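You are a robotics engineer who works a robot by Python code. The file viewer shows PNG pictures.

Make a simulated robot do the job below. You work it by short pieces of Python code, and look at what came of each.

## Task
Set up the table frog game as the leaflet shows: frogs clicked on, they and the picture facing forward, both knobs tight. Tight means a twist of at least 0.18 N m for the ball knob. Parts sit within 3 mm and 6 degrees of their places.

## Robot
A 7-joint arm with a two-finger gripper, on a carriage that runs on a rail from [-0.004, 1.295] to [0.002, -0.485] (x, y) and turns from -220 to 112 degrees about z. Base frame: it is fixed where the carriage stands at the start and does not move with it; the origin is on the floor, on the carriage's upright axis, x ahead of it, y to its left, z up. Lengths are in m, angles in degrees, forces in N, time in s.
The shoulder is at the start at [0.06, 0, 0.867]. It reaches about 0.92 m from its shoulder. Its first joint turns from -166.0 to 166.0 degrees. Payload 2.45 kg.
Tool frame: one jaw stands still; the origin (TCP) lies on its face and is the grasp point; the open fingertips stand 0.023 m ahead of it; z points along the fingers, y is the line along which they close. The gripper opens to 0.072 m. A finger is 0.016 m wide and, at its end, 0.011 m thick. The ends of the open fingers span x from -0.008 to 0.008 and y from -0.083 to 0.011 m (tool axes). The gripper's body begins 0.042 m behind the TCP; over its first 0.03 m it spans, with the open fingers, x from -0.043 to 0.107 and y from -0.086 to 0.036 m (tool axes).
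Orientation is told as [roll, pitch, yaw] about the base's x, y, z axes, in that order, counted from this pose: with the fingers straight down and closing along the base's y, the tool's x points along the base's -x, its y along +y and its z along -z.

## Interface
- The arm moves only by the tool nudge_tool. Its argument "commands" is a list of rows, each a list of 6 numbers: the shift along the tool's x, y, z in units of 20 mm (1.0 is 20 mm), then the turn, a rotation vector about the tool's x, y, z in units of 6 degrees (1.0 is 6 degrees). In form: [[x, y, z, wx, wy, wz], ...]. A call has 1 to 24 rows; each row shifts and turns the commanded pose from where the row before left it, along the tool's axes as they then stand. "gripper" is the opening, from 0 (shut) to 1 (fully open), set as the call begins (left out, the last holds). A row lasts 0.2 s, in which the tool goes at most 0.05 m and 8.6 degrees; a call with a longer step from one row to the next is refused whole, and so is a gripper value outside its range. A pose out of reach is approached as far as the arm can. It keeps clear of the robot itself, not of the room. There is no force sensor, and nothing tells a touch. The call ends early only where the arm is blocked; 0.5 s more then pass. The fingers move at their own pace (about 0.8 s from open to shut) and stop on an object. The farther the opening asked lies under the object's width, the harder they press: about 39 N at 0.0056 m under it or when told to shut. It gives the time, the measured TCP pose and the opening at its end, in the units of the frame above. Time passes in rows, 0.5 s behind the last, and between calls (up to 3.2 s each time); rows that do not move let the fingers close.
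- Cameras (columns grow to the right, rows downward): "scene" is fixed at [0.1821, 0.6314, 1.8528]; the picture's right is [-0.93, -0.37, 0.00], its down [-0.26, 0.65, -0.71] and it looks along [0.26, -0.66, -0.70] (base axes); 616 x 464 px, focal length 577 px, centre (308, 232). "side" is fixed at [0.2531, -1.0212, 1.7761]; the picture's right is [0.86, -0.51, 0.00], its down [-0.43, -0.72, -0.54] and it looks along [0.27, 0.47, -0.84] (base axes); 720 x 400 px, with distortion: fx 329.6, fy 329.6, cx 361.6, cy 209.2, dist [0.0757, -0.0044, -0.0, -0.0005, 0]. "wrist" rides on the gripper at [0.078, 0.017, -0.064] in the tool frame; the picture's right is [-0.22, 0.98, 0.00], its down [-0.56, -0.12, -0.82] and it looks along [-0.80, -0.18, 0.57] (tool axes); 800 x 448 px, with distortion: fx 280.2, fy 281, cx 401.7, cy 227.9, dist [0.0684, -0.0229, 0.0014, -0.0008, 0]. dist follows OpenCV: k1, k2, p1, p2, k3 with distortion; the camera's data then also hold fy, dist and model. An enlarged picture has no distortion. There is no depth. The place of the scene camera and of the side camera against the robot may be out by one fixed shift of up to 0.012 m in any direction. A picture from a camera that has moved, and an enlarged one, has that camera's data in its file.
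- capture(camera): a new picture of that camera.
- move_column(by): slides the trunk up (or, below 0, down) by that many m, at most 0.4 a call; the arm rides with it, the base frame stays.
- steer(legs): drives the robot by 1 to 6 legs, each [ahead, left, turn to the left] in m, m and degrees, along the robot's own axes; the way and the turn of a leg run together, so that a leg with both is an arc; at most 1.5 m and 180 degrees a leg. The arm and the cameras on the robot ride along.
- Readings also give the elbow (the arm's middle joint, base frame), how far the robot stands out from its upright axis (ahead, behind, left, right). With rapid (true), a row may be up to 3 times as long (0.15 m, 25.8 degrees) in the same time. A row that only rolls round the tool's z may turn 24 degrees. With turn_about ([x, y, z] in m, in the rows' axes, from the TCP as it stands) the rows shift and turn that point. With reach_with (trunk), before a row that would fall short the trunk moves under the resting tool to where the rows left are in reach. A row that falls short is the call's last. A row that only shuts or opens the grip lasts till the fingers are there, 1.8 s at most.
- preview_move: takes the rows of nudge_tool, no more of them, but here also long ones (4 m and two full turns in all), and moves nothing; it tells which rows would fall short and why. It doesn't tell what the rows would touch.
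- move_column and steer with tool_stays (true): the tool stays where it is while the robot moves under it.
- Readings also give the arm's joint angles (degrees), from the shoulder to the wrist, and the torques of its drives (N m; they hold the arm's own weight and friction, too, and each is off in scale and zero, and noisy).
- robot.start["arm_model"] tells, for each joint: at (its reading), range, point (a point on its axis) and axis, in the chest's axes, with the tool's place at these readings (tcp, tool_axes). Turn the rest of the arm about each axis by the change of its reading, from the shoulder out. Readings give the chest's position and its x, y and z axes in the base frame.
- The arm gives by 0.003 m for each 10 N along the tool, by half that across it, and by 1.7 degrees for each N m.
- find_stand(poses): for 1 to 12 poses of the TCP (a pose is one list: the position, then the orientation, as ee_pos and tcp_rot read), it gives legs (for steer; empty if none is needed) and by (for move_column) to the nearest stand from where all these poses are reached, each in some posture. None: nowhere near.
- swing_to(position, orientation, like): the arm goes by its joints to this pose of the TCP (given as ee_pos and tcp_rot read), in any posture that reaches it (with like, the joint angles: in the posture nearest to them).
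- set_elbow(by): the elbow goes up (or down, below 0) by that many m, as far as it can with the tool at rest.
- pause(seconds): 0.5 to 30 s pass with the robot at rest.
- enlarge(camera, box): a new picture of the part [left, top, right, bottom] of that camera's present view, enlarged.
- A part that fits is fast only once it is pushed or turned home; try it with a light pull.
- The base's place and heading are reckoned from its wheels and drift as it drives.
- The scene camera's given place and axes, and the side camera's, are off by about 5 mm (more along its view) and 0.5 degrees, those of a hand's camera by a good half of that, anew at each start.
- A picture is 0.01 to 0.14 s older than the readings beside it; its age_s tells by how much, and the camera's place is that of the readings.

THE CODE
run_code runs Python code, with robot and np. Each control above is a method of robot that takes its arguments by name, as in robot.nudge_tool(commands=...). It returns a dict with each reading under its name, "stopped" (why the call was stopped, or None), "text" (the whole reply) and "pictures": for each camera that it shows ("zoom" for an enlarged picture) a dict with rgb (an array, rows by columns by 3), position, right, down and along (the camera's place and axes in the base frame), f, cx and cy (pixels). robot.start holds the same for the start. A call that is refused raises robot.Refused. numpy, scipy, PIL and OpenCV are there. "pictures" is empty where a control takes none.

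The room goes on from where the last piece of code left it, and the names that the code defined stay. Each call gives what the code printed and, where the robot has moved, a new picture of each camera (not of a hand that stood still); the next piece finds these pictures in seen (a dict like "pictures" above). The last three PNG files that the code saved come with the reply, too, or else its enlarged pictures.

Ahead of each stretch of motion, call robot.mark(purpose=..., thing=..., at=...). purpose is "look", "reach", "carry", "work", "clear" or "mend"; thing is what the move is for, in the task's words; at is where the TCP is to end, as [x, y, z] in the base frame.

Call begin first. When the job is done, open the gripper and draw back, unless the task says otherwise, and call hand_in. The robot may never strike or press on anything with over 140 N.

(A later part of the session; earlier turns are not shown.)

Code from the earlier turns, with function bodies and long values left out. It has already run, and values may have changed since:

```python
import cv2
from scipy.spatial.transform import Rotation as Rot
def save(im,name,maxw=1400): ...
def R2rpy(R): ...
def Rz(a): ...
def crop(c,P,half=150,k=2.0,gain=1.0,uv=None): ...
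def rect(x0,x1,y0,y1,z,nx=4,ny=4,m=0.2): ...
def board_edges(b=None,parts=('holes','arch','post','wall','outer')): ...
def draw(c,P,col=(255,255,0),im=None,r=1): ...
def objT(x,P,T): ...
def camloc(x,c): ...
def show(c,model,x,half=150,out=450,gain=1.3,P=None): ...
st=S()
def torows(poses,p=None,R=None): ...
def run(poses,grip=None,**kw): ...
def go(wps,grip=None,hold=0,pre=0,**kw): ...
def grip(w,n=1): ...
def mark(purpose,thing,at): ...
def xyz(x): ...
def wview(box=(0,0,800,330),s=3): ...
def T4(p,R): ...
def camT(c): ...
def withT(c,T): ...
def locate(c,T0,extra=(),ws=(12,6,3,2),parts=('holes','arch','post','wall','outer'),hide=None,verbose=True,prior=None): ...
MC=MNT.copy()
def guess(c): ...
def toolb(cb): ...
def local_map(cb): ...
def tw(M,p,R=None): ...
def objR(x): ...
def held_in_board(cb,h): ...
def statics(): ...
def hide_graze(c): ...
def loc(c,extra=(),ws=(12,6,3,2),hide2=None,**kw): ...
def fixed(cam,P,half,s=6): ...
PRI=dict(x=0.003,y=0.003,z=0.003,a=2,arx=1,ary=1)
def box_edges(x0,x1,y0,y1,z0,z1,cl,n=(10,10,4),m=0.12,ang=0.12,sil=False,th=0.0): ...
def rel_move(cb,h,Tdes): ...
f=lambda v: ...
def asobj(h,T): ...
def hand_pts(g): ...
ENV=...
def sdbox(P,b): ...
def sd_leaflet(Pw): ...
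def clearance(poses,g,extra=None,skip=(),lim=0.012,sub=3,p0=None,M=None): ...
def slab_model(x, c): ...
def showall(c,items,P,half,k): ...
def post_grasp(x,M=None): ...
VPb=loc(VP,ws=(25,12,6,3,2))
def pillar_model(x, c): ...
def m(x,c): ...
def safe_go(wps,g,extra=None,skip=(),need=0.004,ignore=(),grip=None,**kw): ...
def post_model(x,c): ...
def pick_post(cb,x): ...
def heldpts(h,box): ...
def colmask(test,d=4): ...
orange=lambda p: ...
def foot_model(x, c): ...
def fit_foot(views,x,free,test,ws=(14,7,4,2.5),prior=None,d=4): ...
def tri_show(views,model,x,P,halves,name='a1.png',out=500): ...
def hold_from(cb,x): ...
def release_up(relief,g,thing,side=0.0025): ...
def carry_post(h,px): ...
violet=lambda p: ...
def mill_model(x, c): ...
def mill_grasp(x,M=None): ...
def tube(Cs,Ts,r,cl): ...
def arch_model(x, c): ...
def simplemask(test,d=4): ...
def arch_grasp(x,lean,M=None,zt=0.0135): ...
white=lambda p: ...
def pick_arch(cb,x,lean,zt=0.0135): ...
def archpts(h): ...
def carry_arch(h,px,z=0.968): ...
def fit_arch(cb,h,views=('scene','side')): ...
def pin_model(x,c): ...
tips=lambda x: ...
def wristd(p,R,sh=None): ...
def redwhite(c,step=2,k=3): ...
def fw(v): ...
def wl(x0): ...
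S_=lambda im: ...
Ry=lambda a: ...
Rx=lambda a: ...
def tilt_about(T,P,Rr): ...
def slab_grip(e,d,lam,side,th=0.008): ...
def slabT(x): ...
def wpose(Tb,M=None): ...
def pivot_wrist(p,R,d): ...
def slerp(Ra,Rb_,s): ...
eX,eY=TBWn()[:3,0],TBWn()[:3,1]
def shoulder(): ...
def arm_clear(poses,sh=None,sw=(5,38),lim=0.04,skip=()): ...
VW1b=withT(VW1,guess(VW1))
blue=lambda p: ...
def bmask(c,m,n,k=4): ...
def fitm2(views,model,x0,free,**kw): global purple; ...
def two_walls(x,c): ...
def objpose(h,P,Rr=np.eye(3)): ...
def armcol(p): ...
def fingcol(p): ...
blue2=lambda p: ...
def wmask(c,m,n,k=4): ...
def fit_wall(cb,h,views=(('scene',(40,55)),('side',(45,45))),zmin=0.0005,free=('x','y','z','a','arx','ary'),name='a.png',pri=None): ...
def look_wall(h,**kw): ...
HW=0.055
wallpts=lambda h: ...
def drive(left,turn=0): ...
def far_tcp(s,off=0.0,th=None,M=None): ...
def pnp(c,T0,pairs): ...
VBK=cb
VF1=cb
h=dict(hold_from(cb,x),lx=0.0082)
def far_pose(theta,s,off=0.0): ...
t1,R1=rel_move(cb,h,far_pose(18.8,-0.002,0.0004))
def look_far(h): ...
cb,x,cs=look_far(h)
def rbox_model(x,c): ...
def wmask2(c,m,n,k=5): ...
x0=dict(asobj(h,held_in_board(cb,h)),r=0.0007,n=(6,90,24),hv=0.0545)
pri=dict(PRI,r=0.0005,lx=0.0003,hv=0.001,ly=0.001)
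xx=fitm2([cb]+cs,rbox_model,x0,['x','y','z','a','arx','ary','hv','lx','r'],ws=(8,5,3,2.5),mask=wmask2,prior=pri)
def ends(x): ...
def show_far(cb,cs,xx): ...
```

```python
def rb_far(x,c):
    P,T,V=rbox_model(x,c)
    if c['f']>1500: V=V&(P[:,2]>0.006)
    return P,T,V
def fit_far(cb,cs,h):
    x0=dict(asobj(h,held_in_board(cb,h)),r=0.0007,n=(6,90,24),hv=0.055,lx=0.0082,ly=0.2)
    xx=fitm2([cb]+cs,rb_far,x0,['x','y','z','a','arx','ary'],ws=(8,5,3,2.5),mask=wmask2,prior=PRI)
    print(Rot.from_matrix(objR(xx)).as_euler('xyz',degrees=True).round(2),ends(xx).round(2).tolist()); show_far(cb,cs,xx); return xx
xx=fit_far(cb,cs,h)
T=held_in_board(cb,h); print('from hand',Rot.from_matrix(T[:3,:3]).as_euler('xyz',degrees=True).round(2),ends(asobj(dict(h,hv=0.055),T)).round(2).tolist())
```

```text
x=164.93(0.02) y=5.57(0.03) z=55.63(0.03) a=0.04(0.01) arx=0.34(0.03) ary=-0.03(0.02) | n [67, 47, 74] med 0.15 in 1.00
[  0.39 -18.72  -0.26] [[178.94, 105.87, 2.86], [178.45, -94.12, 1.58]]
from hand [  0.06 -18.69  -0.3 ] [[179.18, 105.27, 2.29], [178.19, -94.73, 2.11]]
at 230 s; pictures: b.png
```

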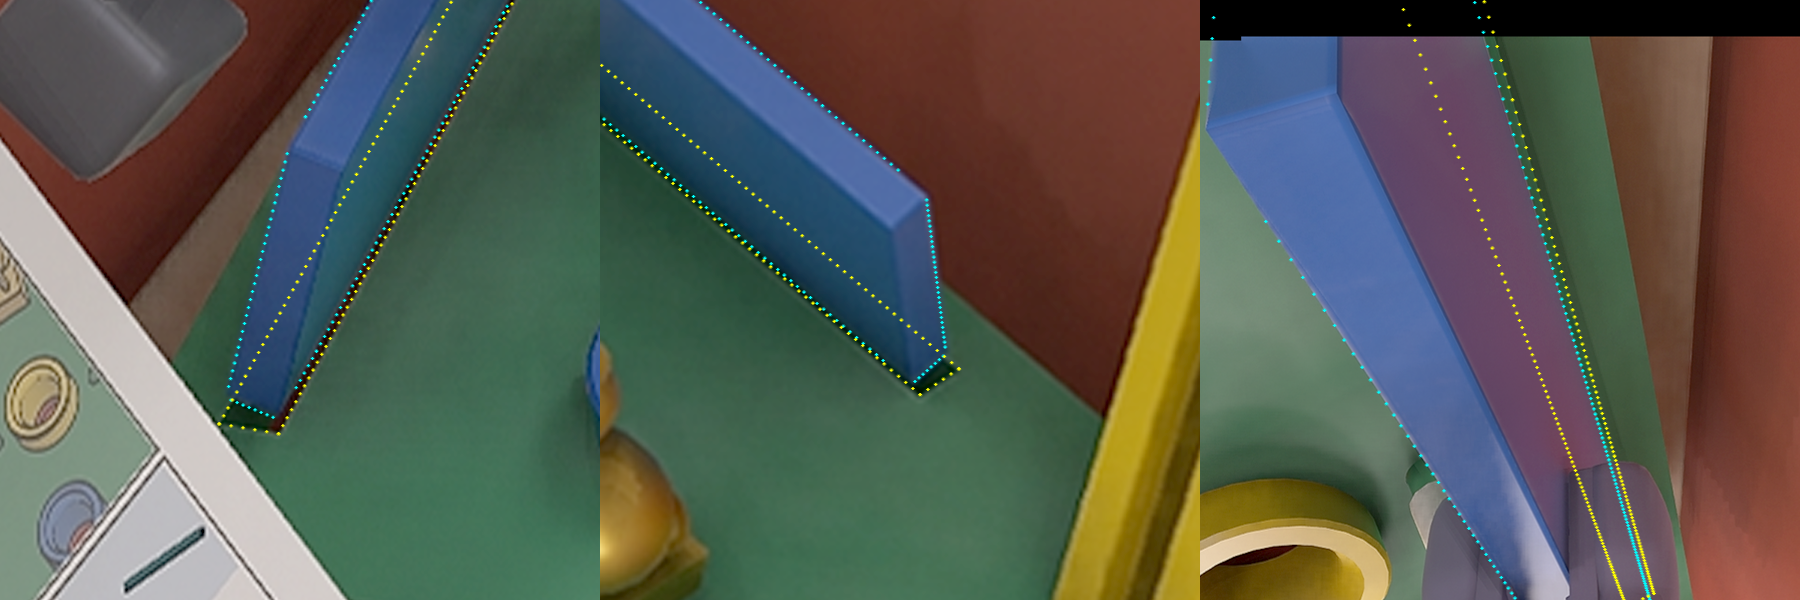

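```python
Ta=T4(xyz(xx),objR(xx)); Tm=T4((Ta[:3,3]+T[:3,3])/2,slerp(Ta[:3,:3],T[:3,:3],0.5))
h=dict(hold_from(cb,asobj(xx,Tm)))
P3=[rel_move(cb,h,far_pose(18.8,s,o)) for s,o in ((-0.0015,0.0006),(0.001,0.0005),(0.0042,0.0002))]
print([round(wristd(*q,shoulder()),4) for q in P3])
run(P3); print(st.last['joint torques'])
def look_far(h):
    c=wview((0,0,560,330),3); cb=loc(c,extra=statics(),ws=(20,10,5,3,2)); T=held_in_board(cb,h)
    cs=[fixed(v,[0.178,0.005,0.025],hf,6) for v,hf in (('scene',(40,50)),('side',(40,40)))]
    print('from hand',Rot.from_matrix(T[:3,:3]).as_euler('xyz',degrees=True).round(2),ends(asobj(h,T)).round(2).tolist())
    return cb,fit_far(cb,cs,h),cs
cb,xx,cs=look_far(h); print('want',(far_pose(18.8,0.0042,0.0002)@[-0.0041,0,-HW,1])[:3]*1000)
```

```text
[np.float64(0.7289), np.float64(0.7294), np.float64(0.73)]
t=231.5 tcp [ 0.8529 -0.3203  0.8887] [19.8, -17.4, -87.5] err mm [-0.1  2.5  1.5] deg [-0.2 -0.3 -0.4] grip 0.0078 q [0.0, 75.5, -0.1, 26.8, -36.9, 67.6, 73.2] chest [0.0006, -0.2723, 1.0185] 
[-0.1, -36.95, 0.09, -8.01, -0.05, -0.22, -0.03]
locate d mm [ 0.7   2.38 -0.48] deg [0.71 0.07 0.39] sd [0.17 0.18 0.13] n [36, 27, 29, 1, 0, 11, 0] med 0.67 in 0.62
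from hand [  0.16 -19.13   0.42] [[180.22, 102.93, 0.05], [181.87, -97.06, -0.49]]
x=166.80(0.01) y=4.52(0.08) z=52.73(0.03) a=0.00(0.01) arx=0.14(0.03) ary=-0.13(0.02) | n [70, 50, 73] med 0.14 in 0.97
[  0.3  -19.26   0.42] [[180.15, 104.91, -0.04], [181.97, -95.08, -1.04]]
want [181.0535   5.      -3.9759]
at 231 s; pictures: scene, wrist, side, b.png
```

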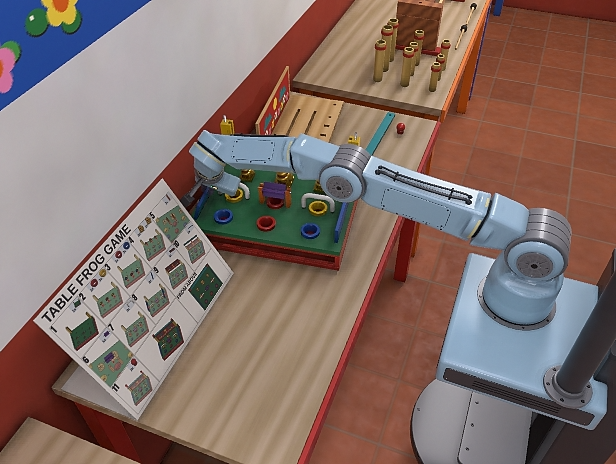

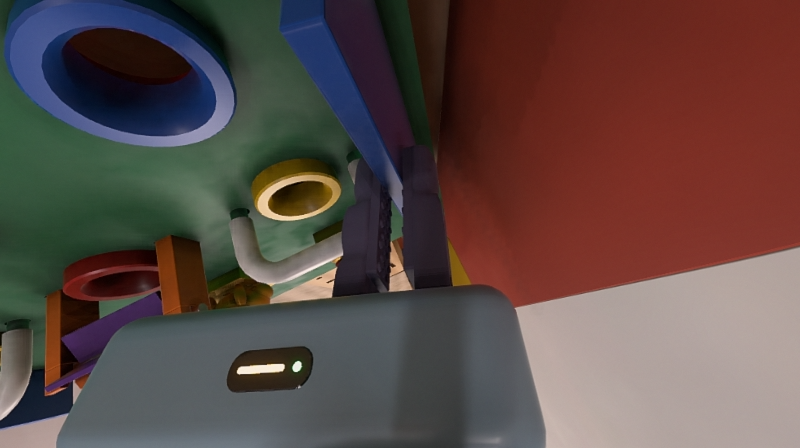

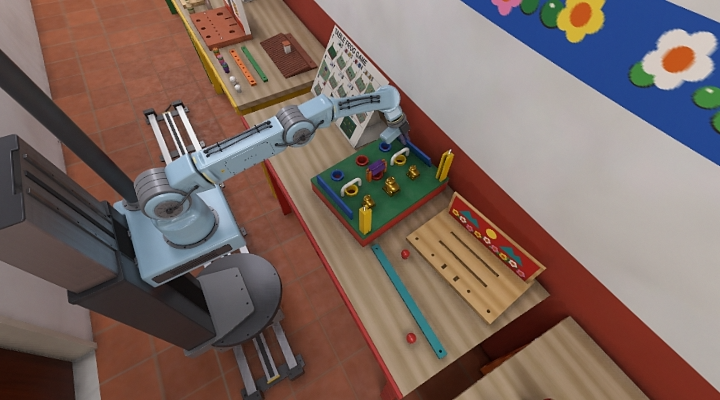

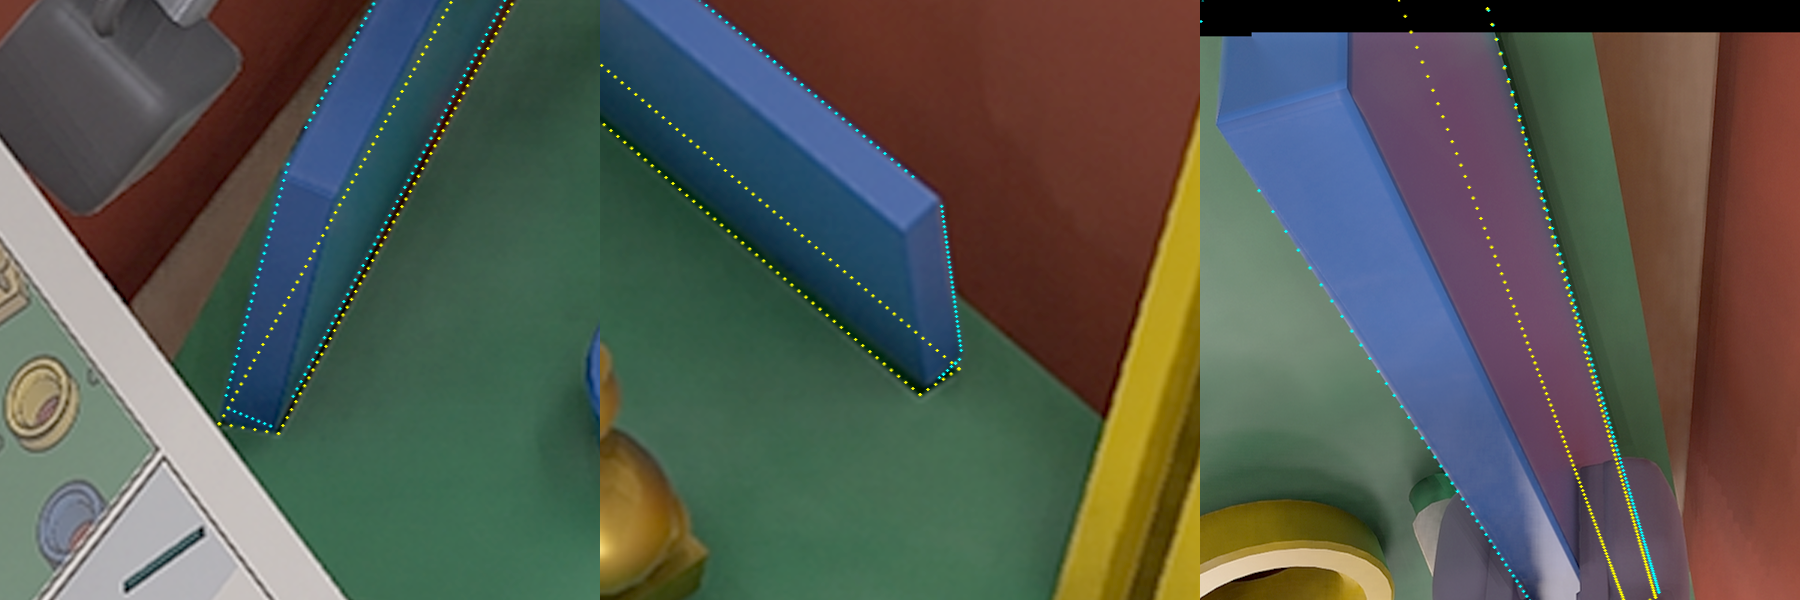

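```python
c=cb
T0=toolb(VF1)@np.linalg.inv(T4(*VF1['meas']))@T4(*c['meas'])@MC
for dy in (0,0.002,-0.002):
    cb_=locate(c,T4([0,dy,0],np.eye(3))@T0,statics(),ws=(20,10,6,3,2),hide=hide_graze(withT(c,T0)))
    T=held_in_board(cb_,h); print(dy,'from hand',Rot.from_matrix(T[:3,:3]).as_euler('xyz',degrees=True).round(2),ends(asobj(h,T)).round(2).tolist())
    if dy==0: cb0=cb_
im=dict(cb0,rgb=cb0['rgb'].copy()); PT=board_edges(); im['rgb']=draw(im,PT[0][((PT[0]-cb0['position'])@cb0['along'])>0.03],(0,255,255))
for m_,x_ in statics():
    o=m_(x_,cb0); ok=o[2]&(((o[0]-cb0['position'])@cb0['along'])>0.03); im['rgb']=draw(im,o[0][ok],(255,255,0))
save(im['rgb'],'a.png',1600)
```

```text
locate d mm [-1.29  0.36  1.4 ] deg [-0.17 -0.06  0.08] sd [0.03 0.03 0.02] n [61, 72, 101, 4, 0, 91, 0] med 0.22 in 0.93
0 from hand [ -0.48 -18.84   0.41] [[181.14, 105.17, -3.01], [182.01, -94.82, -1.42]]
locate d mm [-0.89  0.91  3.28] deg [-0.17 -0.06  0.08] sd [0.03 0.03 0.02] n [61, 72, 101, 4, 0, 91, 0] med 0.22 in 0.93
0.002 from hand [ -0.48 -18.84   0.41] [[181.14, 105.17, -3.01], [182.01, -94.82, -1.42]]
locate d mm [-1.69 -0.19 -0.48] deg [-0.17 -0.06  0.08] sd [0.03 0.03 0.02] n [61, 72, 101, 4, 0, 91, 0] med 0.22 in 0.93
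-0.002 from hand [ -0.48 -18.84   0.41] [[181.14, 105.17, -3.01], [182.01, -94.82, -1.42]]
at 231 s; pictures: a.png
```

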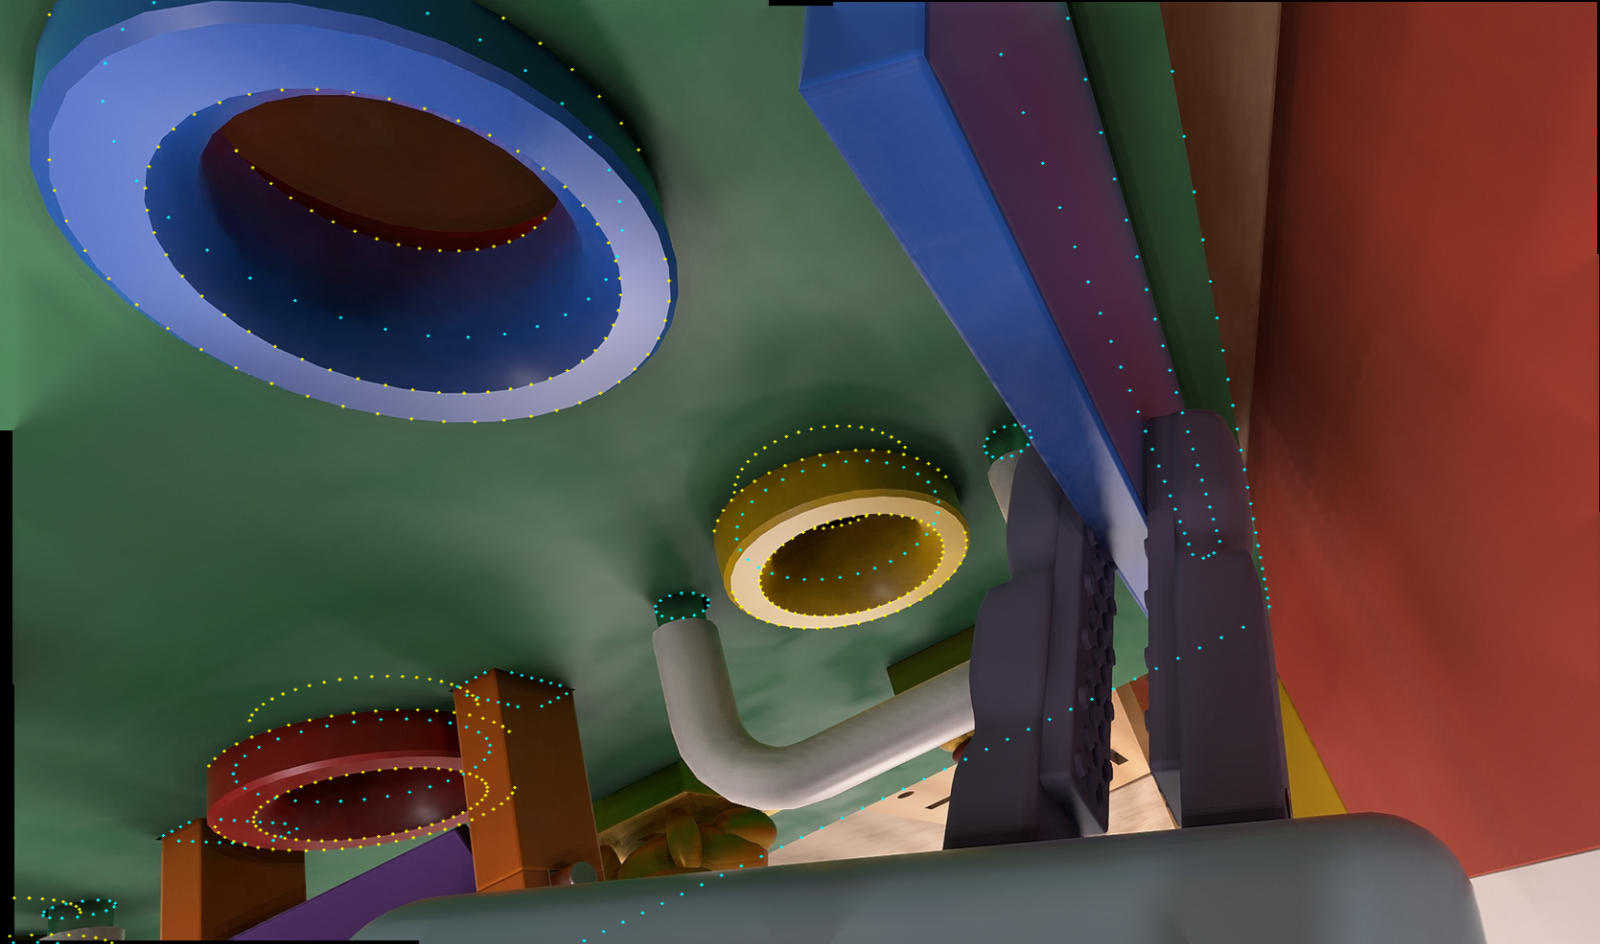

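```python
cb=cb0; VF2=cb
xx=fit_far(cb,cs,h)
ims=[]
for c_,P in ((cs[0],[0.184,0.1,0.004]),(cs[1],[0.184,-0.09,0.004])):
    cc=crop(c_,P,50,7,1.6); ims.append(cc['rgb'])
save(np.hstack(ims),'a.png')
```

```text
x=167.69(0.01) y=5.48(0.04) z=51.32(0.03) a=0.02(0.01) arx=0.12(0.03) ary=0.05(0.02) | n [68, 52, 73] med 0.14 in 0.99
[ -0.37 -18.79   0.43] [[180.99, 105.22, -2.69], [182.06, -94.77, -1.46]]
at 231 s; pictures: b.png, a.png
```

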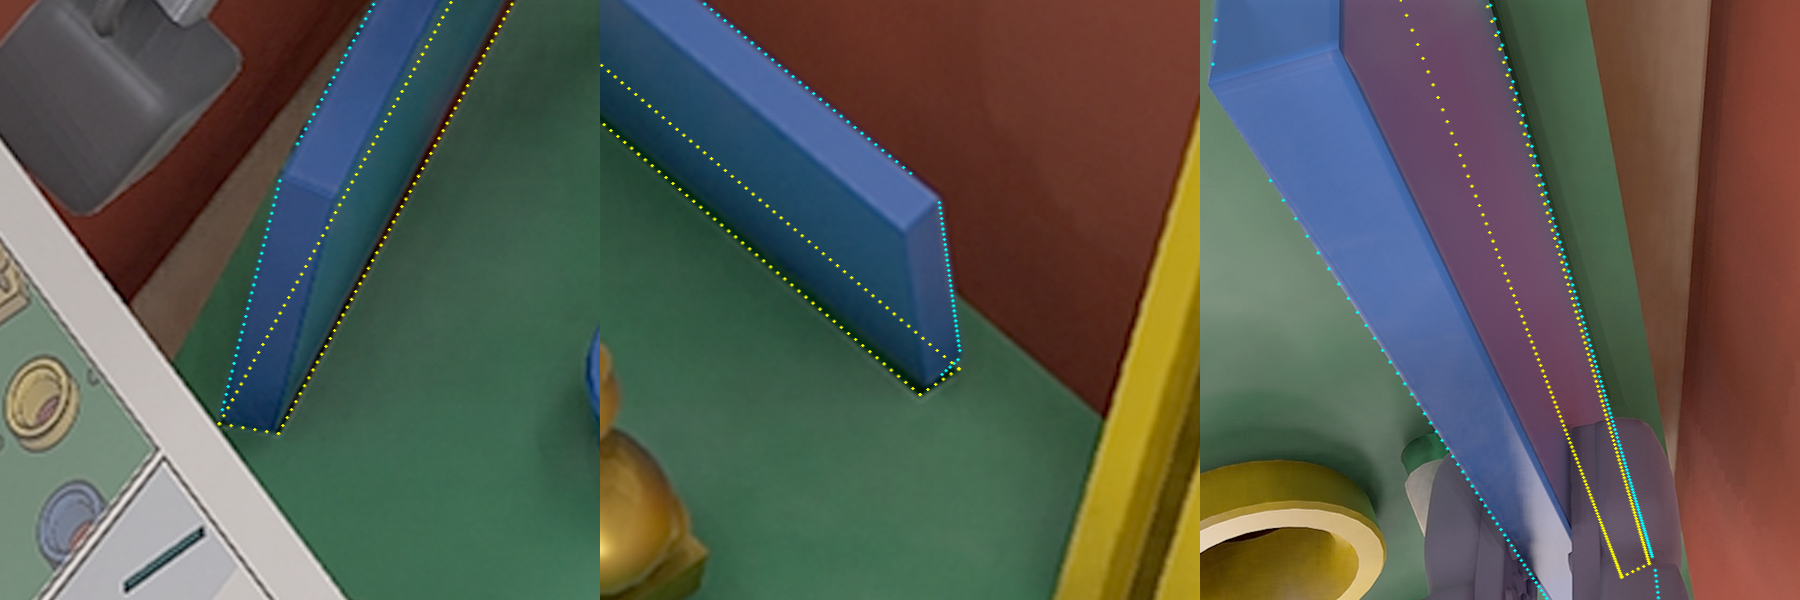

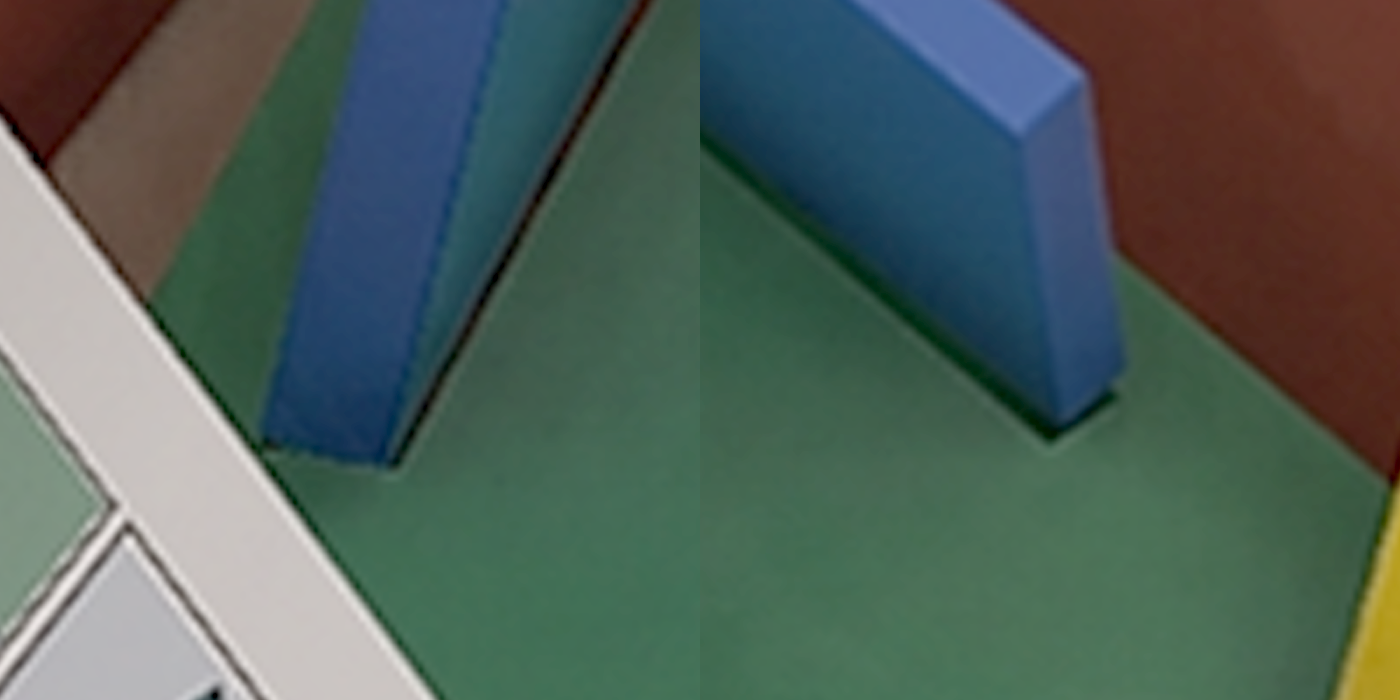

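```python
M=local_map(cb); Cc=tw(M,[0.184,0.005,0])[0]; Rr=Rz(-0.38)
p1=Cc+Rr@(st.p-Cc)-0.0011*eX; R1=Rr@st.R
run([(p1,R1)]); print(st.last['joint torques'])
def reloc(c,ref,extra=None,ws=(20,10,6,3,2)):
    T0=toolb(ref)@np.linalg.inv(T4(*ref['meas']))@T4(*c['meas'])@MC
    return locate(c,T0,statics() if extra is None else extra,ws=ws,hide=hide_graze(withT(c,T0)))
def look_far(h,ref):
    c=wview((0,0,560,330),3); cb=reloc(c,ref); T=held_in_board(cb,h)
    cs=[fixed(v,[0.178,0.005,0.025],hf,6) for v,hf in (('scene',(40,50)),('side',(40,40)))]
    print('from hand',Rot.from_matrix(T[:3,:3]).as_euler('xyz',degrees=True).round(2),ends(asobj(h,T)).round(2).tolist())
    xx=fit_far(cb,cs,h)
    save(np.hstack([crop(c_,P,50,7,1.6)['rgb'] for c_,P in ((cs[0],[0.184,0.1,0.004]),(cs[1],[0.184,-0.09,0.004]))]),'a.png')
    return cb,xx,cs
cb,xx,cs=look_far(h,VF2)
```

```text
t=232.3 tcp [ 0.8511 -0.3225  0.8883] [19.7, -16.8, -88.1] err mm [-1.   0.3  1.1] deg [-0.1  0.2 -0. ] grip 0.0078 q [0.1, 75.7, 0.1, 26.5, -36.7, 68.1, 73.2] chest [0.001, -0.2723, 1.0184] 
[-0.35, -38.79, -0.69, -8.82, -0.54, -0.25, -0.01]
locate d mm [ 0.66 -1.76 -1.26] deg [ 0.02  0.1  -0.13] sd [0.03 0.02 0.02] n [69, 71, 101, 2, 0, 89, 0] med 0.20 in 0.92
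from hand [  0.15 -18.72  -0.28] [[181.08, 105.32, -3.57], [180.26, -94.68, -4.06]]
x=166.88(0.02) y=4.54(0.08) z=49.76(0.03) a=-0.03(0.01) arx=0.21(0.03) ary=0.13(0.02) | n [67, 43, 72] med 0.11 in 0.90
[  0.37 -18.59  -0.31] [[180.87, 104.81, -3.07], [180.18, -95.18, -4.28]]
at 232 s; pictures: scene, wrist, side, b.png, a.png
```

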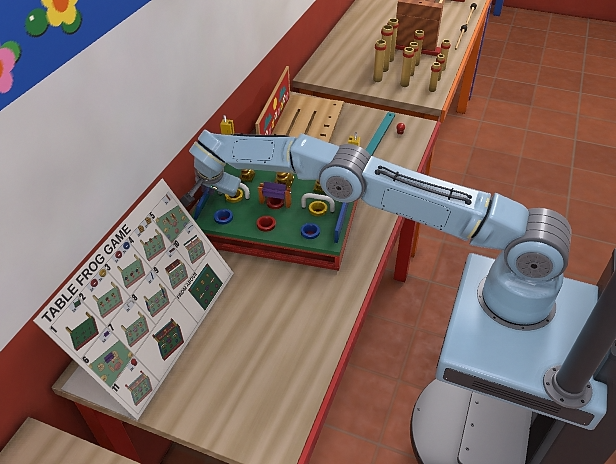

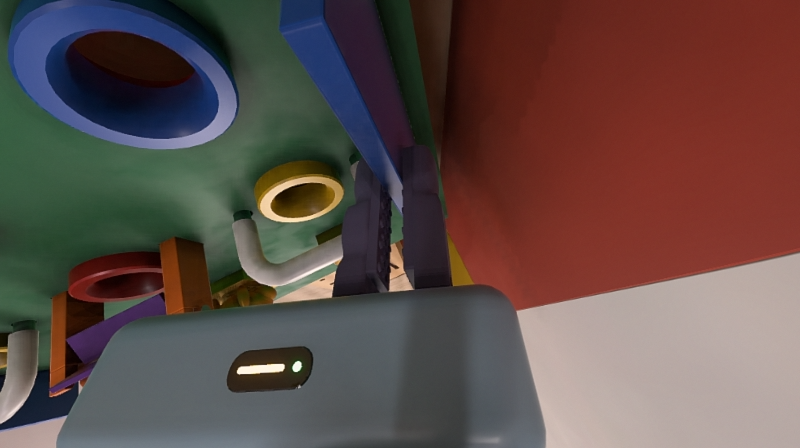

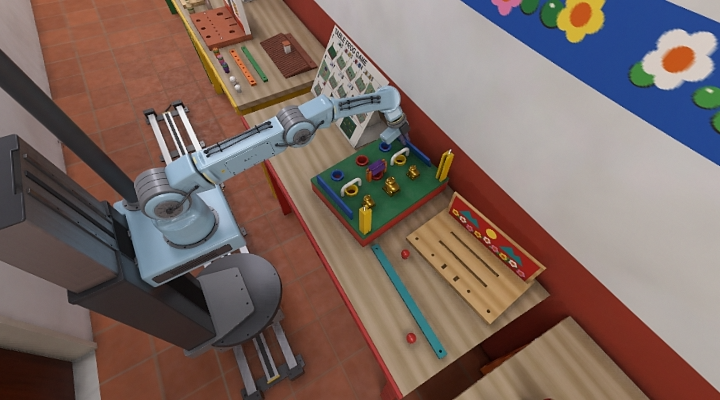

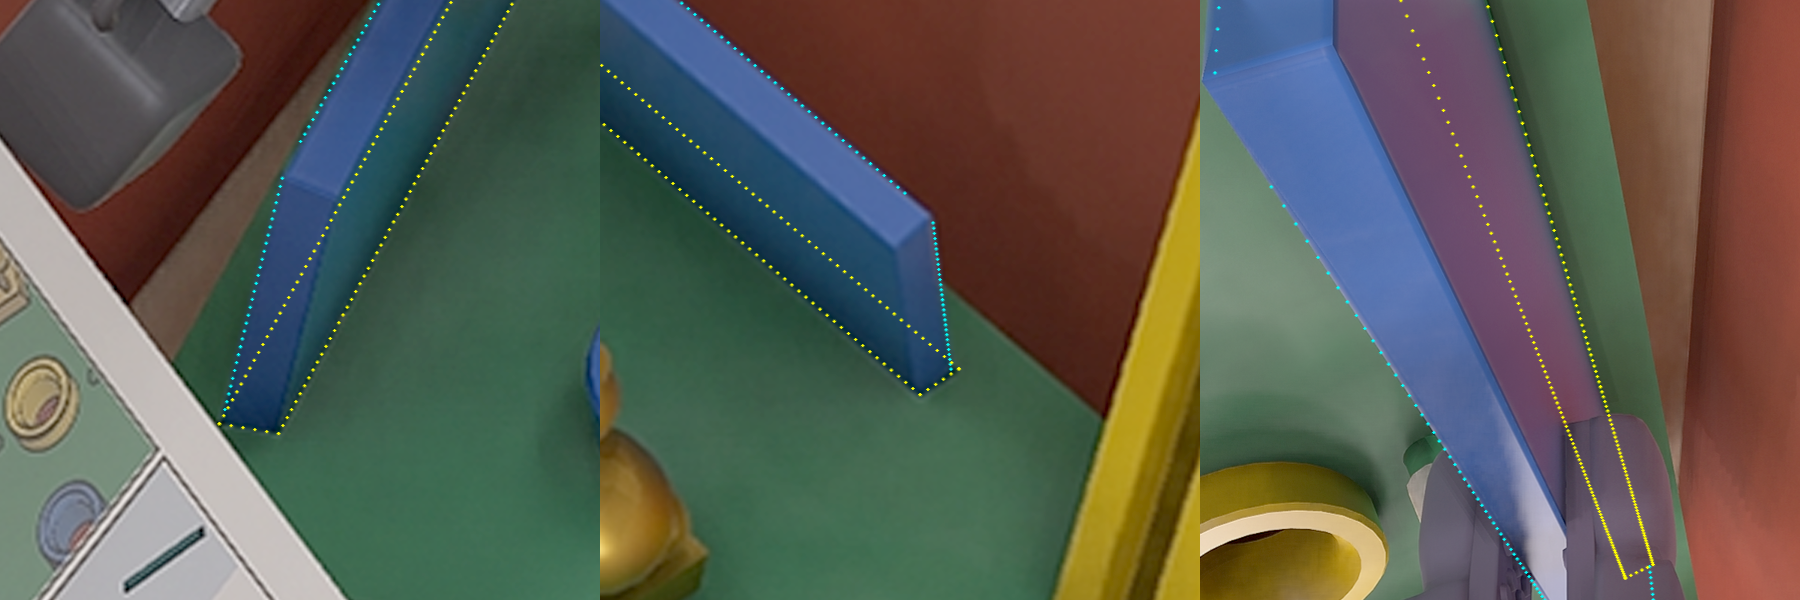

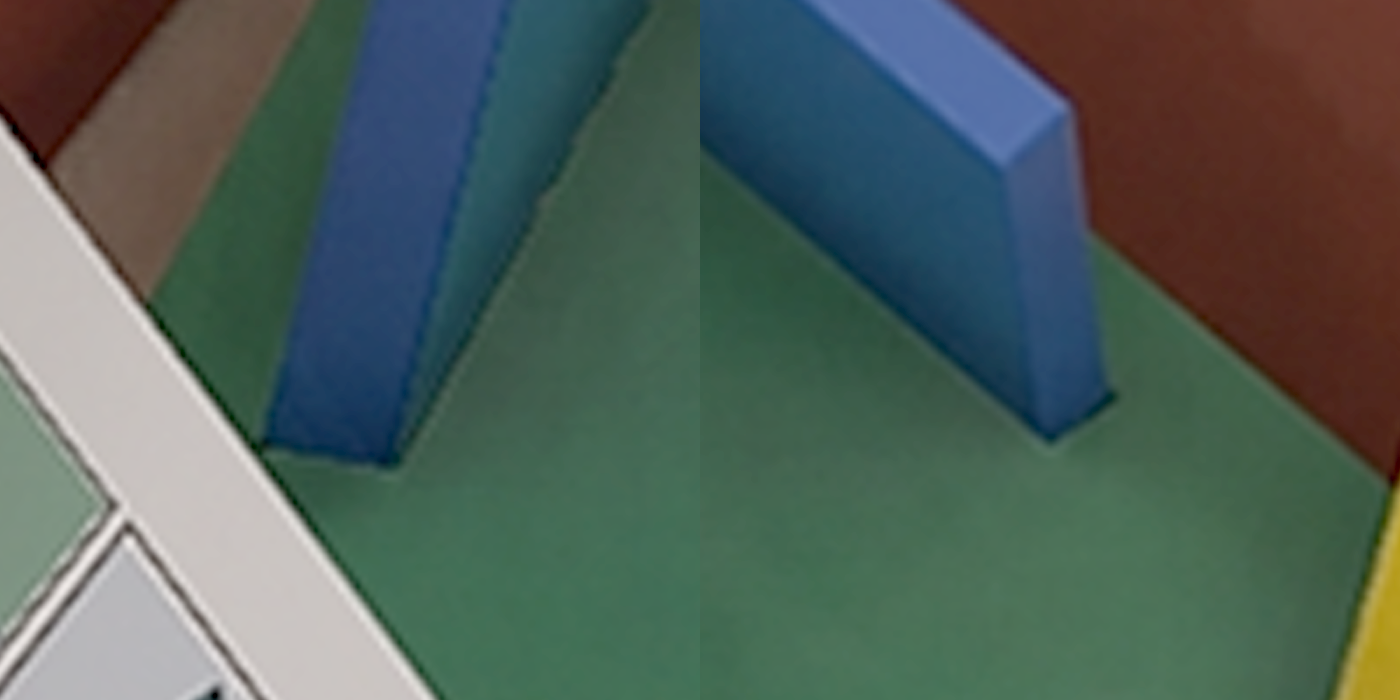

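```python
VF3=cb; M=local_map(cb); gopen=0.016
tipl=np.array([0,-0.001-gopen,0.023]); Tb=toolb(cb); tip0=Tb[:3,:3]@tipl+Tb[:3,3]; W0_=st.p-0.1816*st.R[:,2]; print('tip0',tip0*1000)
def tip_pose(tipb,Wd=np.zeros(3)):
    tw_=tw(M,tipb)[0]; R=st.R.copy(); W=W0_+Wd
    for _ in range(6):
        v0=R@(tipl+[0,0,0.1816]); v1=tw_-W; ax=np.cross(v0/np.linalg.norm(v0),v1/np.linalg.norm(v1)); R=Rot.from_rotvec(ax).as_matrix()@R
    return tw_-R@tipl,R
tipE=np.array([0.1797,tip0[1],0.033])
PS=[tip_pose(tip0+(tipE-tip0)*s,np.array([-0.0005,0,-0.005*s])) for s in (0.15,0.35,0.55,0.72,0.87,1.0)]
for p,R in PS: print(p.round(4),R2rpy(R).round(1),round(wristd(p,R,shoulder()),4))
b=clearance(PS,gopen,lim=0.025,M=M); print(robot.preview_move(commands=torows(PS))['text'][:200])
mark('work','side wall',PS[-1][0])
grip(gopen); 
cs=[fixed(v,[0.178,0.005,0.025],hf,6) for v,hf in (('scene',(40,50)),('side',(40,40)))]
save(np.hstack([crop(c_,P,100,3.5,1.5)['rgb'] for c_,P in ((cs[0],[0.178,0.09,0.024]),(cs[1],[0.178,-0.07,0.024]))]),'a.png')
```

```text
tip0 [159.9331  33.0595  32.2494]
[ 0.8546 -0.3224  0.8875] [ 20.7 -17.  -88.2] 0.7286
[ 0.8579 -0.3218  0.8878] [ 21.8 -17.  -88.2] 0.7286
[ 0.8613 -0.3212  0.888 ] [ 23.  -16.9 -88.2] 0.7285
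[ 0.8641 -0.3208  0.8882] [ 23.9 -16.9 -88.2] 0.7285
[ 0.8666 -0.3203  0.8884] [ 24.8 -16.9 -88.2] 0.7286
[ 0.8688 -0.32    0.8886] [ 25.5 -16.9 -88.2] 0.7286
clearance: mov-archL 19.3@4, mov-archL2 19.3@3, mov-archL3 19.4@2, mov-ring10 21.9@1 | rows 6
every row is in reach
t=232.8 tcp [ 0.8511 -0.3224  0.8881] [19.8, -17.0, -88.1] err mm [-1.   0.4  0.9] deg [-0.2  0.  -0.1] grip 0.0156 q [0.0, 75.6, -0.1, 26.8, -36.8, 67.8, 73.6] chest [0.0009, -0.2723, 1.0184]
at 233 s; pictures: scene, wrist, side, a.png
```

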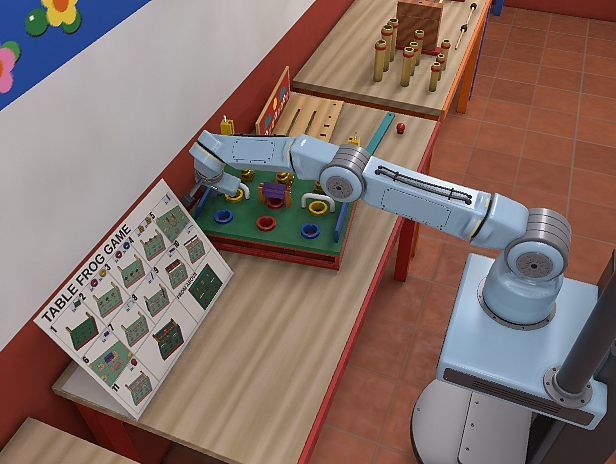

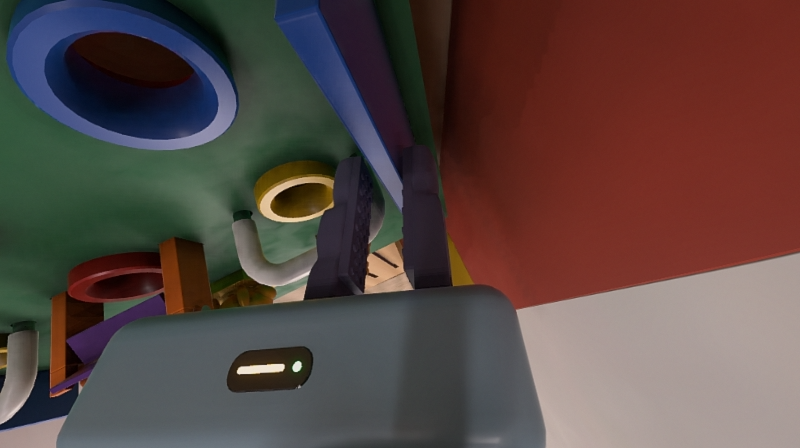

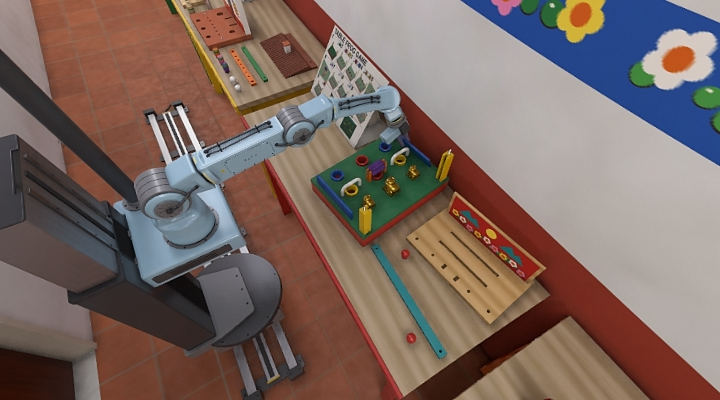

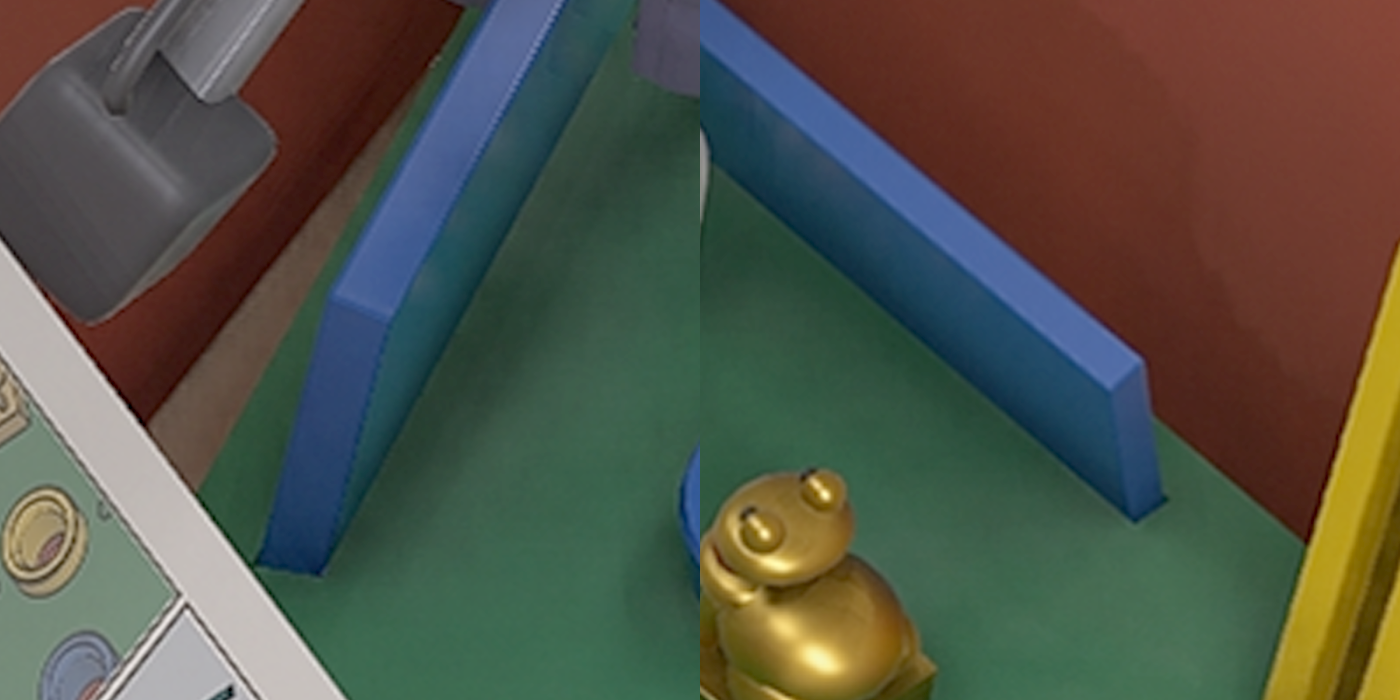

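```python
run(PS); print(st.last['joint torques'])
c=wview((0,0,560,330),3); cb=reloc(c,VF3); Tb=toolb(cb); print('tip',(Tb[:3,:3]@tipl+Tb[:3,3])*1000)
cs=[fixed(v,[0.178,0.005,0.025],hf,6) for v,hf in (('scene',(40,50)),('side',(40,40)))]
x0=dict(x=0.184,y=0.005,z=0.041,a=0,arx=0,ary=0,r=0.0007,n=(6,90,24),hv=0.055,lx=0.0082,ly=0.2)
xx=fitm2([cb]+cs,rb_far,x0,['x','y','z','a','arx','ary'],ws=(20,10,5,3,2.5),mask=wmask2,prior=dict(PRI,ary=3)); print(ends(xx)); show_far(cb,cs,xx)
```

```text
t=234.6 tcp [ 0.8684 -0.3195  0.8877] [25.7, -16.9, -88.2] err mm [-0.4  0.5 -0.9] deg [-0.2 -0.   0. ] grip 0.0162 q [0.2, 75.9, 0.8, 27.1, -35.5, 60.1, 76.6] chest [0.0009, -0.2723, 1.0184] 
[0.14, -38.46, 0.02, -8.5, -0.41, -0.33, -0.05]
locate d mm [ 0.25  1.92 -0.78] deg [ 0.06  0.   -0.06] sd [0.04 0.03 0.02] n [66, 30, 97, 0, 0, 77, 0] med 0.22 in 0.95
tip [179.6458  33.2077  32.9089]
x=185.37(0.01) y=5.28(0.07) z=41.44(0.04) a=0.02(0.01) arx=0.12(0.03) ary=1.07(0.01) | n [113, 57, 90] med 0.06 in 0.99
[[180.2053 105.3936 -13.26  ]
 [180.2648 -94.6059 -13.6897]]
at 235 s; pictures: scene, wrist, side, b.png
```

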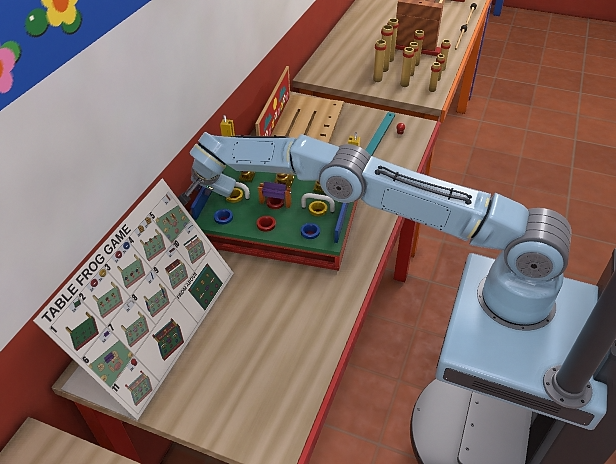

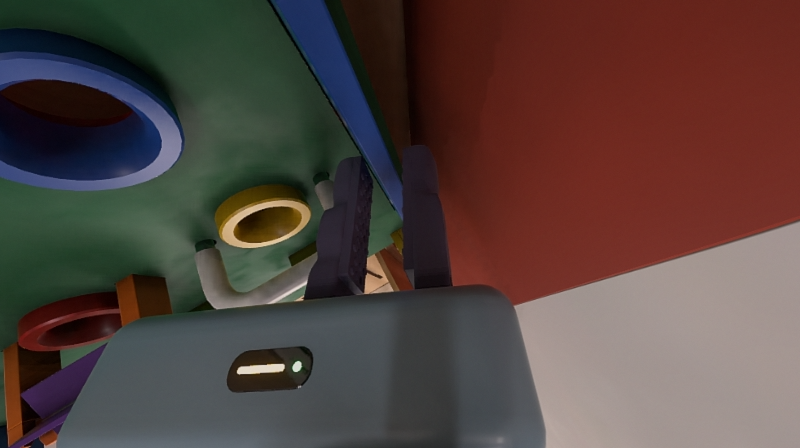

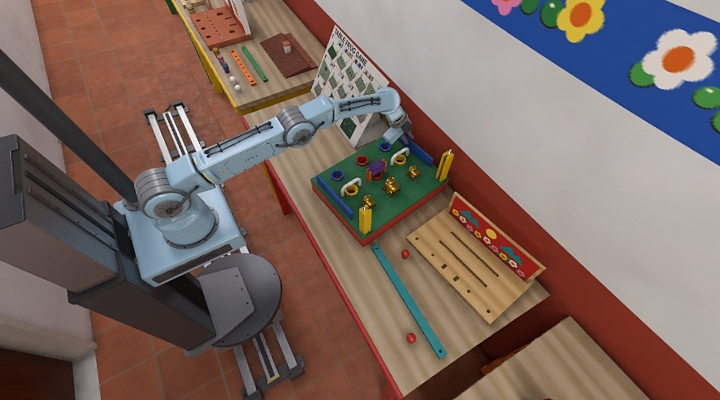

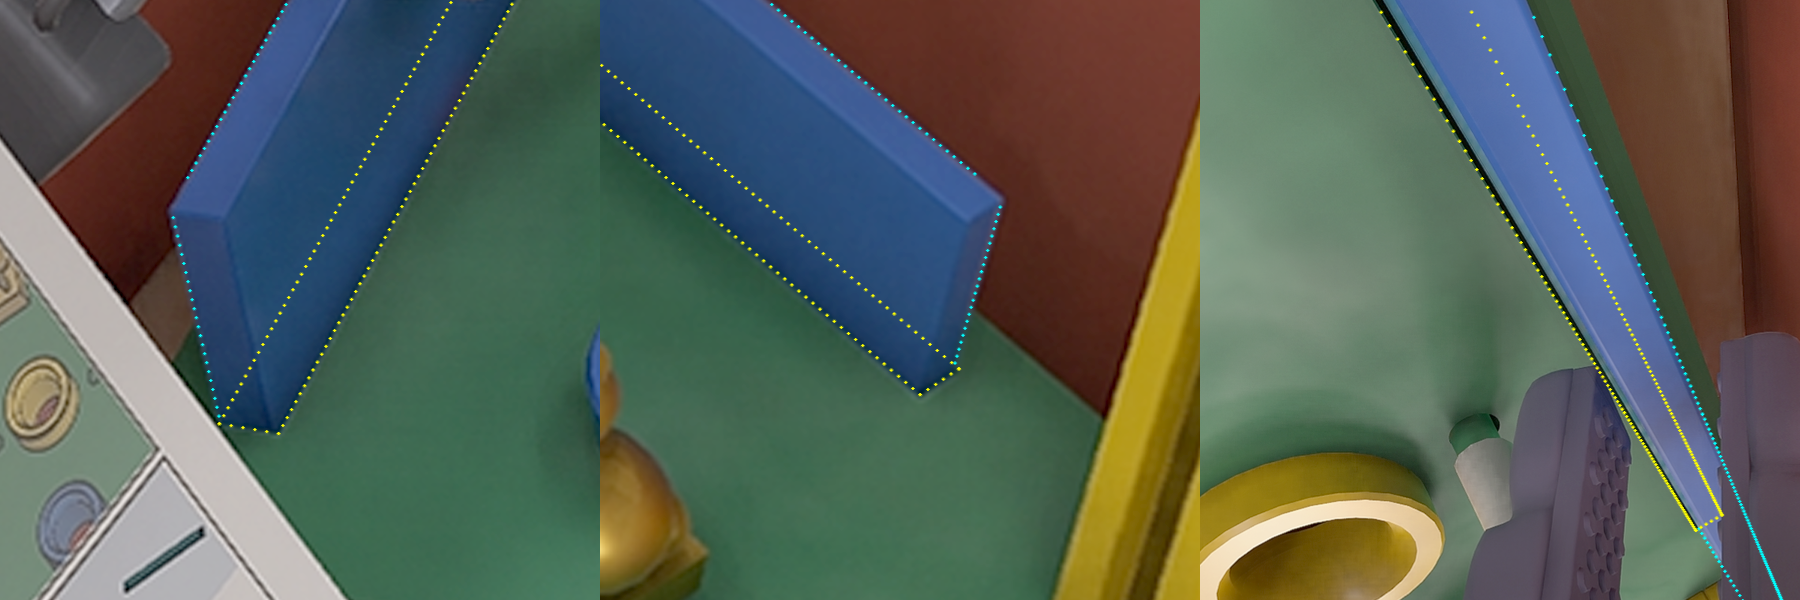

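```python
ENV['wallL']=(0.180,0.1895,-0.095,0.105,0,0.0415); VF4=cb
xp0=dict(x=0.1246,y=-0.4222,z=0.0606,a=-0.33,arx=0,ary=0,lx=0.0082,ly=0.340,hv=0.111,n=(4,80,30))
csP=[fixed('scene',[0.124,-0.42,0.01],(35,55),6),fixed('side',[0.124,-0.42,0.01],(60,55),6)]
def pic_model(x,c):
    cl=camloc(x,c); P,T,V=box_edges(-x['lx']/2,x['lx']/2,-x['ly']/2,x['ly']/2,-x['hv'],0,cl,x.get('n',(4,80,30)),m=0.04,sil=True)
    if not x.get('bot'): V&=P[:,2]>-x['hv']+1e-6
    return objT(x,P,T)+(V,)
xp=fitm2(csP+[VPb,VBK],pic_model,xp0,['x','y','z','a','ary','ly'],ws=(8,5,3,2),prior=dict(PRI,ly=0.002))
save(np.hstack([cv2.resize(show(c,pic_model,xp,hf,800,P=[0.124,-0.42,0.01]),(800,800)) for c,hf in zip(csP,(300,330))]),'a.png',1600)
ims=[]
for v in (VPb,VBK,VW1b):
    hf=250 if v is not VBK else 120
    ims.append(cv2.resize(show(v,pic_model,dict(xp,n=(6,300,100)),hf,600,P=[0.125,-0.258,0.052] if v is not VW1b else [0.12,-0.28,0.05]),(600,600)))
save(np.hstack(ims),'b.png',1800)
```

```text
x=123.70(0.02) y=-422.38(0.01) z=61.87(0.04) a=-0.39(0.01) ary=-0.01(0.02) ly=339.82(0.03) | n [127, 147, 37, 144] med 0.21 in 0.98
at 235 s; pictures: a.png, b.png
```

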